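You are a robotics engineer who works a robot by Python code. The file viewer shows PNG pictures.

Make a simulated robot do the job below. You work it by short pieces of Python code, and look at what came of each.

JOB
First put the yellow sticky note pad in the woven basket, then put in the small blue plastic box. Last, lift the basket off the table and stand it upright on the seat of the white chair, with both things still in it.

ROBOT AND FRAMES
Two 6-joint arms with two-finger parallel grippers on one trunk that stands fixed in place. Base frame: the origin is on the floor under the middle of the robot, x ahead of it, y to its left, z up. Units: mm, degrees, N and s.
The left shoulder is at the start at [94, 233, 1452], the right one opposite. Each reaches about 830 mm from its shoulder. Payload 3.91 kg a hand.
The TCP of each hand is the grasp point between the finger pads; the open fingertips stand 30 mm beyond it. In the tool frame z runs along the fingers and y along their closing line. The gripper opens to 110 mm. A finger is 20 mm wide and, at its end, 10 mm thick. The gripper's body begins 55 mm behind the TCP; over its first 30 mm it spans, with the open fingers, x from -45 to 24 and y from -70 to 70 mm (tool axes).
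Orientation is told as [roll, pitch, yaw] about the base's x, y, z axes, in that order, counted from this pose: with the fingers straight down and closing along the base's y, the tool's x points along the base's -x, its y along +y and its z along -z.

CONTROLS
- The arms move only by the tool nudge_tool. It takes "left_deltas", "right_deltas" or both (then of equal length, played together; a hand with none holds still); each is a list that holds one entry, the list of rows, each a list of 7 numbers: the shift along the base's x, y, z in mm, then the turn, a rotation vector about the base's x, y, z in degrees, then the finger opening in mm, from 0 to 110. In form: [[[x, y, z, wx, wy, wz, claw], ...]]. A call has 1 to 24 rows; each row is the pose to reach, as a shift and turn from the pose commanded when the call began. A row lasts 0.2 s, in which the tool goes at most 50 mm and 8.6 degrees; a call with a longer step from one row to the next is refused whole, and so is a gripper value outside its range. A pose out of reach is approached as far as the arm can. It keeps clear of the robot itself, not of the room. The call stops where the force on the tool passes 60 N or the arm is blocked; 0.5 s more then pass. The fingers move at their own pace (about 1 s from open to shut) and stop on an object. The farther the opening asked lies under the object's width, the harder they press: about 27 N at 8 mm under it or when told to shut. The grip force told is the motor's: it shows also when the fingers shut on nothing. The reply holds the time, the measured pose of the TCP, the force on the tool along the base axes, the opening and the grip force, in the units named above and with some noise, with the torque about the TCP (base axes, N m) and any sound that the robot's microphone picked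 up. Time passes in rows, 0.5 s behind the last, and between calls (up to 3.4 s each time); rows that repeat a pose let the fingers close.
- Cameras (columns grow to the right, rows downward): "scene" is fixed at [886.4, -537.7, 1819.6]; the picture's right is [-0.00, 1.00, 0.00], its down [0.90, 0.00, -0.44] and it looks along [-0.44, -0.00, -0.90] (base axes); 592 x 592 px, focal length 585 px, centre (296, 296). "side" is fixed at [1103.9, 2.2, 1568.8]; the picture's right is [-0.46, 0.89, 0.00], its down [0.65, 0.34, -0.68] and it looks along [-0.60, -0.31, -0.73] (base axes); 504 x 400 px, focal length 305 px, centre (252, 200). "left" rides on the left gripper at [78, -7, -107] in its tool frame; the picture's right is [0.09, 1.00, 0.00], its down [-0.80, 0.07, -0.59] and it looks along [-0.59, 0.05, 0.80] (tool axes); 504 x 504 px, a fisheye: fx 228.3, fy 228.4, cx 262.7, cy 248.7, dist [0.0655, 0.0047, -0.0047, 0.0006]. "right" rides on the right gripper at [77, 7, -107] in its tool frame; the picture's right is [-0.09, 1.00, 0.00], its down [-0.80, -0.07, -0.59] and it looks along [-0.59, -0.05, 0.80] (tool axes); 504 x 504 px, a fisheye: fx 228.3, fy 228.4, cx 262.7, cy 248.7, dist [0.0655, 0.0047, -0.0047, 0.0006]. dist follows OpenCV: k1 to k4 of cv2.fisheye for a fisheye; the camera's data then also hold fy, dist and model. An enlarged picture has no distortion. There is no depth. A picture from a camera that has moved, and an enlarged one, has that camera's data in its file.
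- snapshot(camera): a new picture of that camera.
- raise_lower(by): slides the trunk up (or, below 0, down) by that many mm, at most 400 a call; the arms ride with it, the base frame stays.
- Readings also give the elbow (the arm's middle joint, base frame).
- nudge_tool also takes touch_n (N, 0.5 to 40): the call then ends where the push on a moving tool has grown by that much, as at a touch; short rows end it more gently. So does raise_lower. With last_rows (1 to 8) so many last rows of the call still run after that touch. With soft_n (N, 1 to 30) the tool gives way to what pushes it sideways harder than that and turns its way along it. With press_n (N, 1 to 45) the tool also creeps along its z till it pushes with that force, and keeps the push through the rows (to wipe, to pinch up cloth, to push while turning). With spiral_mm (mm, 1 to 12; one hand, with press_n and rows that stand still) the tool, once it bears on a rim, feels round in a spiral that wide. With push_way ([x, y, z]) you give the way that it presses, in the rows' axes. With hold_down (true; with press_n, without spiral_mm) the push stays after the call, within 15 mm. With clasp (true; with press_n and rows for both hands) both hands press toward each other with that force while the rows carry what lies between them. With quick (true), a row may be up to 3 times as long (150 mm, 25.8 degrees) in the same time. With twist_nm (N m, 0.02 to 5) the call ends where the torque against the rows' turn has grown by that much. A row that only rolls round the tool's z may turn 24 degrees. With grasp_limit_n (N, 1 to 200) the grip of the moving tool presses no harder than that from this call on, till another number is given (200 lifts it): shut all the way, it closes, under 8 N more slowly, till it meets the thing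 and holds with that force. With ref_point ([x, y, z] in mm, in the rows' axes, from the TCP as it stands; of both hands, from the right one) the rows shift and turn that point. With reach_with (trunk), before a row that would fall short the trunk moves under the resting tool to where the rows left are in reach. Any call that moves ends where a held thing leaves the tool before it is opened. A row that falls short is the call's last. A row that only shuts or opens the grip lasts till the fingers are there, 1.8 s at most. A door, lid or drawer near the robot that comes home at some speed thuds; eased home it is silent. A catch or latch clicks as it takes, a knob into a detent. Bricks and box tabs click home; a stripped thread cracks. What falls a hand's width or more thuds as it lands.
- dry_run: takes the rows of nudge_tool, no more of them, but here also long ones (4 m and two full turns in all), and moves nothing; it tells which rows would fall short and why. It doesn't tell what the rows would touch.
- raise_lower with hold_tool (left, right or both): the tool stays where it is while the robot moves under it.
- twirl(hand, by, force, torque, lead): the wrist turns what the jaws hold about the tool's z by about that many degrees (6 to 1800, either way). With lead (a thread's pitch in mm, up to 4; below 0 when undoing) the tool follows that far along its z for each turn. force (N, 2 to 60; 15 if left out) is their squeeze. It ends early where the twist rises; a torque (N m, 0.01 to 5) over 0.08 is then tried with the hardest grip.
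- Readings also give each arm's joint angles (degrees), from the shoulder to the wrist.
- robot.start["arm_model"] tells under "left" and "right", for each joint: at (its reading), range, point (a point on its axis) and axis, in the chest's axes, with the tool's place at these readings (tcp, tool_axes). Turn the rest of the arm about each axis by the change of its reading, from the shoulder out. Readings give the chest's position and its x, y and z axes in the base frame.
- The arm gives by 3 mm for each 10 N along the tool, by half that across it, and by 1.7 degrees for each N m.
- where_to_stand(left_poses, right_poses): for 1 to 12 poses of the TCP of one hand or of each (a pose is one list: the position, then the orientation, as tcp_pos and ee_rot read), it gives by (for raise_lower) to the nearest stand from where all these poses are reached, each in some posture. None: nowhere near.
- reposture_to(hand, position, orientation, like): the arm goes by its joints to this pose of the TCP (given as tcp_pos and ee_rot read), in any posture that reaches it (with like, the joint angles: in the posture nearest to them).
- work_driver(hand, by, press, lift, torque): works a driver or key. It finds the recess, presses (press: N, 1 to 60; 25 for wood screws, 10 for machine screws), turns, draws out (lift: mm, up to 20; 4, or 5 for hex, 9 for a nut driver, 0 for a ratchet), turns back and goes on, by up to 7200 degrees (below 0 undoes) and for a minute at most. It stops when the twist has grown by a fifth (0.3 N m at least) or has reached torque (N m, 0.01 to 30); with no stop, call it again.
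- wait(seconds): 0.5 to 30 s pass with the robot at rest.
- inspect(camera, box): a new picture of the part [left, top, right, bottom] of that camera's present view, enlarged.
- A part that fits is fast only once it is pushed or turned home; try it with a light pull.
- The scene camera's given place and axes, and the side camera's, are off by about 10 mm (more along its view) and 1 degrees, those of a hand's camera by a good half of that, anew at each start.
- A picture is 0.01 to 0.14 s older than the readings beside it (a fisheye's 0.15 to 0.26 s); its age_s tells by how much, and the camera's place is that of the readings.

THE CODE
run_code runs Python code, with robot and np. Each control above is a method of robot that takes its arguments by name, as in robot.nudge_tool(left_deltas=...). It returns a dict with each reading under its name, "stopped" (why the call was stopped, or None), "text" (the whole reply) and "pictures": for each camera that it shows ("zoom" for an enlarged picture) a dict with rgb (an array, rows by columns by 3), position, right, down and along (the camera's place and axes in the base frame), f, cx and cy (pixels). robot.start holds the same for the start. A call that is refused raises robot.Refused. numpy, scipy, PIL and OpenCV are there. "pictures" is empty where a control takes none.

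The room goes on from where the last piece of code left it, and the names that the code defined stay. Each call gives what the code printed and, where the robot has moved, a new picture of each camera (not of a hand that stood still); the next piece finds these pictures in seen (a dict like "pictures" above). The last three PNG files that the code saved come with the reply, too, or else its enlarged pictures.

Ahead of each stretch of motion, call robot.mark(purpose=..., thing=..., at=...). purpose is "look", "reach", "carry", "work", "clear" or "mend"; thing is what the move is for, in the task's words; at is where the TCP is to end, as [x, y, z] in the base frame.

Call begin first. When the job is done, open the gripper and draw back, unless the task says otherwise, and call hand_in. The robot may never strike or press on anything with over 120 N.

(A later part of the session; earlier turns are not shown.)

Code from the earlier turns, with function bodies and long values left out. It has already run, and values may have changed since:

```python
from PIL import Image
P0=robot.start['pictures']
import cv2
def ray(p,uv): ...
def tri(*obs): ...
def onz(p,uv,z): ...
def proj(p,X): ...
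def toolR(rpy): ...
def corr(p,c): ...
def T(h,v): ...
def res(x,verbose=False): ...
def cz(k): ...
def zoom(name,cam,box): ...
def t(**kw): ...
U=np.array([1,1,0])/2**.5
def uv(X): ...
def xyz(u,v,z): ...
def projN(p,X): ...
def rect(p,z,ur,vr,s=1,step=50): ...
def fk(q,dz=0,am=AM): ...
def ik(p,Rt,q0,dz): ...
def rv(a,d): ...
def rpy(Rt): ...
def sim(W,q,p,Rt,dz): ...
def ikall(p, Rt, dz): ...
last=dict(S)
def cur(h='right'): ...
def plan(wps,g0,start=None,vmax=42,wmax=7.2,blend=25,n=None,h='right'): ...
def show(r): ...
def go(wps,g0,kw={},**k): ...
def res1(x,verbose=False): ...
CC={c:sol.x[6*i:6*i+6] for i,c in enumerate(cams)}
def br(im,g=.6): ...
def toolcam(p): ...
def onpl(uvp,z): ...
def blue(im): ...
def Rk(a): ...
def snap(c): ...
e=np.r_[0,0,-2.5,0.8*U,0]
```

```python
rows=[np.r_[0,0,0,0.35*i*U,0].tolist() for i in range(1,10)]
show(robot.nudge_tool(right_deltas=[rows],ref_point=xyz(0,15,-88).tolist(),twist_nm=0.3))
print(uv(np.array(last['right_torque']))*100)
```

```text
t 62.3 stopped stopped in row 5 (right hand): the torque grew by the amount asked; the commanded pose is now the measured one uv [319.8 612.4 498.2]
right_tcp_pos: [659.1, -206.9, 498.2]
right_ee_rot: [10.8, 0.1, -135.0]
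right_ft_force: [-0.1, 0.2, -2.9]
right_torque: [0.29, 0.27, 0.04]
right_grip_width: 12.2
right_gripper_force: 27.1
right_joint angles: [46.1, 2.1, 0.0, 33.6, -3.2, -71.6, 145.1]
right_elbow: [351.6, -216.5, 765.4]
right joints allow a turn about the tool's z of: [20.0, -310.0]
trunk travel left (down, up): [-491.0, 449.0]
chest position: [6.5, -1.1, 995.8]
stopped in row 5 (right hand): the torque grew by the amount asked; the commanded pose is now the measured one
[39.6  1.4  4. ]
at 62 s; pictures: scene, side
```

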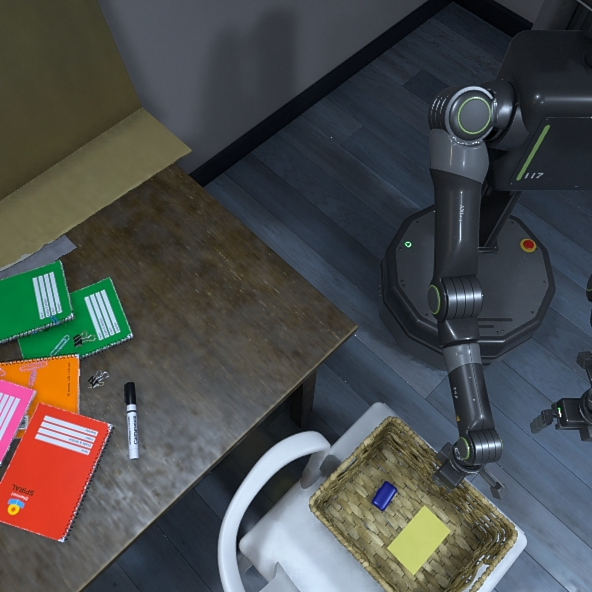

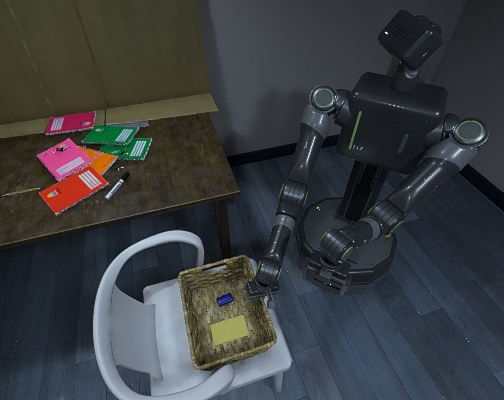

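```python
robot.mark(purpose='clear',thing='woven basket',at=xyz(285,606,690).tolist())
show(robot.nudge_tool(right_deltas=[[[0,0,0,0,0,0,54]]]))
p,Rt=cur()
rows,poses=plan([(xyz(319,602,595),Rt,54),(xyz(285,606,690),Rt,54)],54,vmax=32,blend=15)
d=robot.dry_run(right_deltas=[rows])['text'];print(d)
if d.startswith('every row') and last['right_grip_width']>50 and np.linalg.norm(last['right_ft_force'])<2.5: show(robot.nudge_tool(right_deltas=[rows]))
zoom('s1','side',[110,220,310,400]);zoom('t1','scene',[260,332,520,592])
a=robot.snapshot(camera='scene')['pictures']['scene']['rgb'];b=robot.snapshot(camera='side')['pictures']['side']['rgb']
Image.fromarray(np.hstack([cv2.addWeighted(a,.5,P0['scene']['rgb'],.5,0),cv2.resize(cv2.addWeighted(b,.5,P0['side']['rgb'],.5,0),(746,592))])).save('cmp.png')
```

```text
t 63.9 stopped None uv [320.5 612.3 498.9]
right_tcp_pos: [659.6, -206.3, 498.9]
right_ee_rot: [10.5, 0.2, -135.2]
right_ft_force: [0.3, -0.1, 0.2]
right_mean force: [-0.18, -0.01, -0.56]
right_torque: [-0.04, -0.01, -0.01]
right_grip_width: 54.3
right_gripper_force: 0.1
right_joint angles: [46.4, 2.2, 0.0, 33.2, -2.9, -71.5, 145.0]
right_elbow: [354.9, -216.9, 768.5]
right joints allow a turn about the tool's z of: [20.0, -310.0]
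trunk travel left (down, up): [-491.0, 449.0]
chest position: [6.2, -1.1, 995.9]
every row is in reach
t 66.6 stopped None uv [281.8 608.3 691. ]
right_tcp_pos: [629.4, -230.9, 691.0]
right_ee_rot: [10.5, 0.1, -135.2]
right_ft_force: [-0.2, 0.6, -0.3]
right_torque: [-0.03, 0.01, 0.03]
right_grip_width: 54.3
right_gripper_force: 0.0
right_joint angles: [42.9, 6.5, 0.0, 77.8, 0.4, -112.7, 141.1]
right_elbow: [337.4, -245.7, 757.5]
right joints allow a turn about the tool's z of: [30.0, -310.0]
trunk travel left (down, up): [-491.0, 449.0]
chest position: [6.1, -1.2, 995.9]
at 67 s; pictures: scene, right, side, s1.png, t1.png, cmp.png
```

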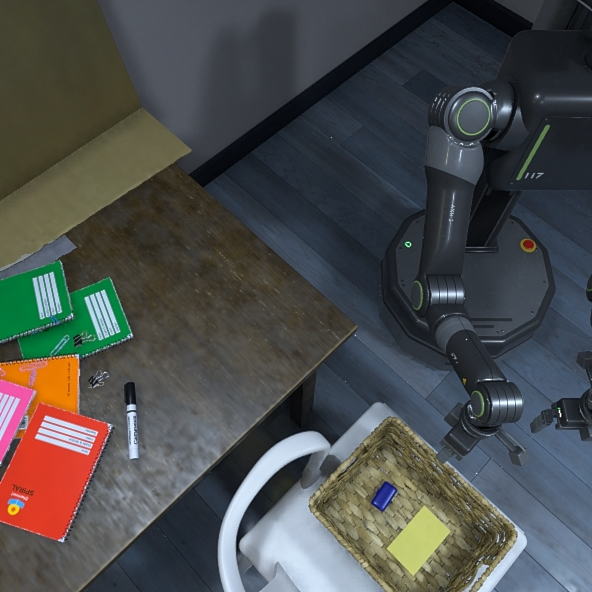

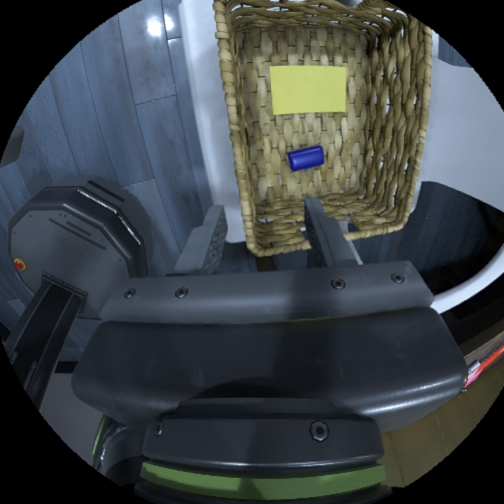

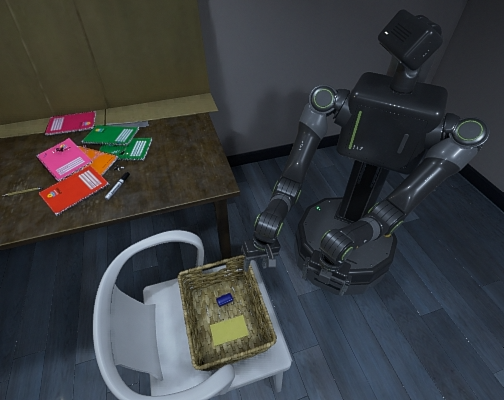

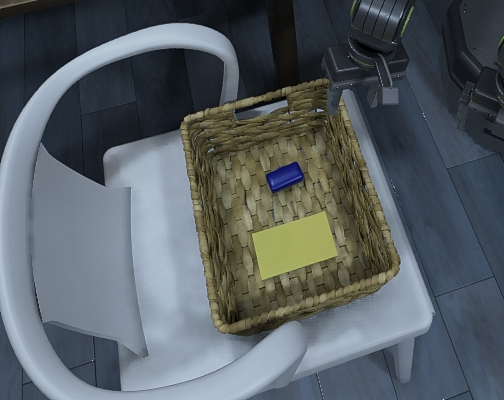

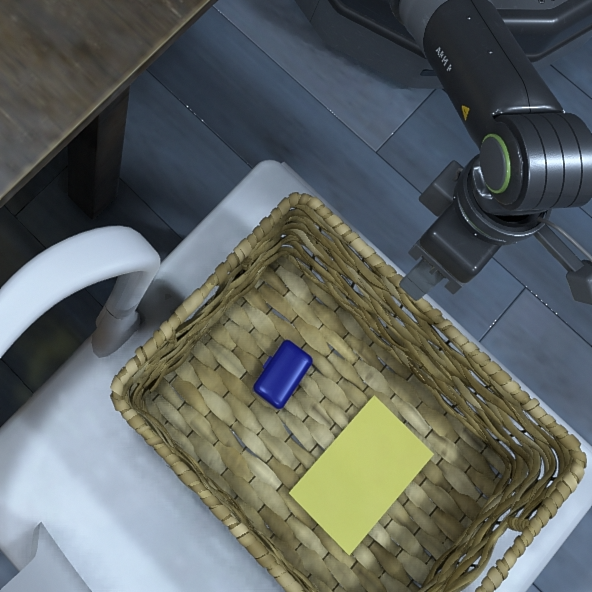

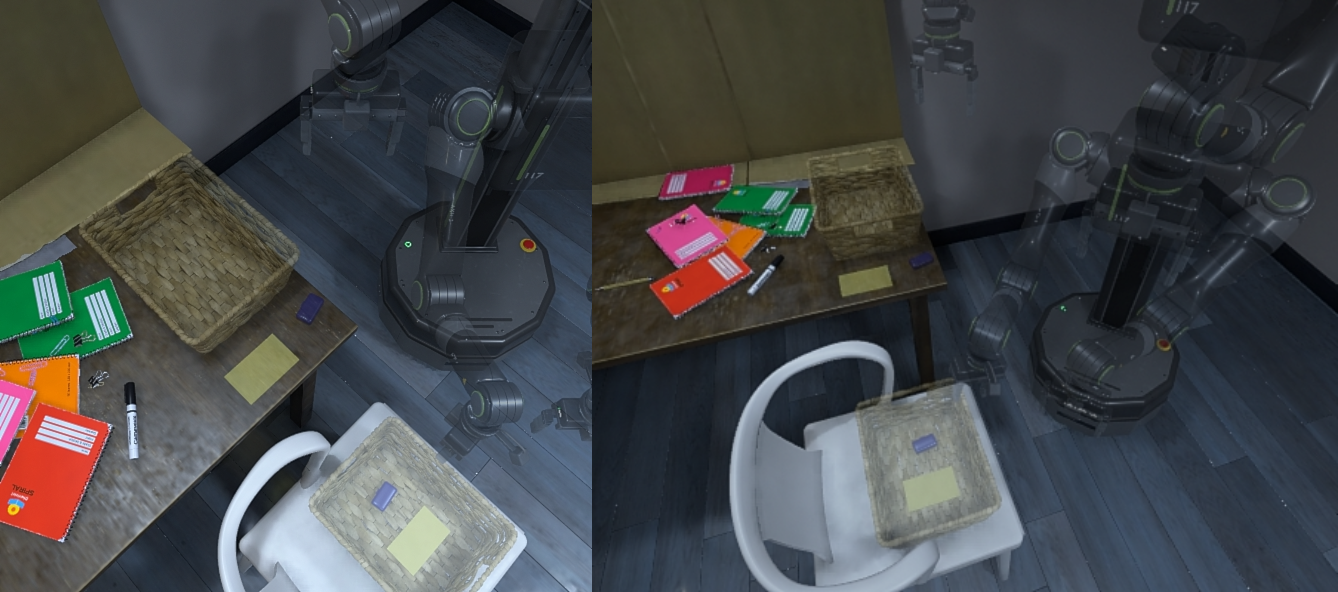

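Request:
hand_in()

```text
Handed in.
```

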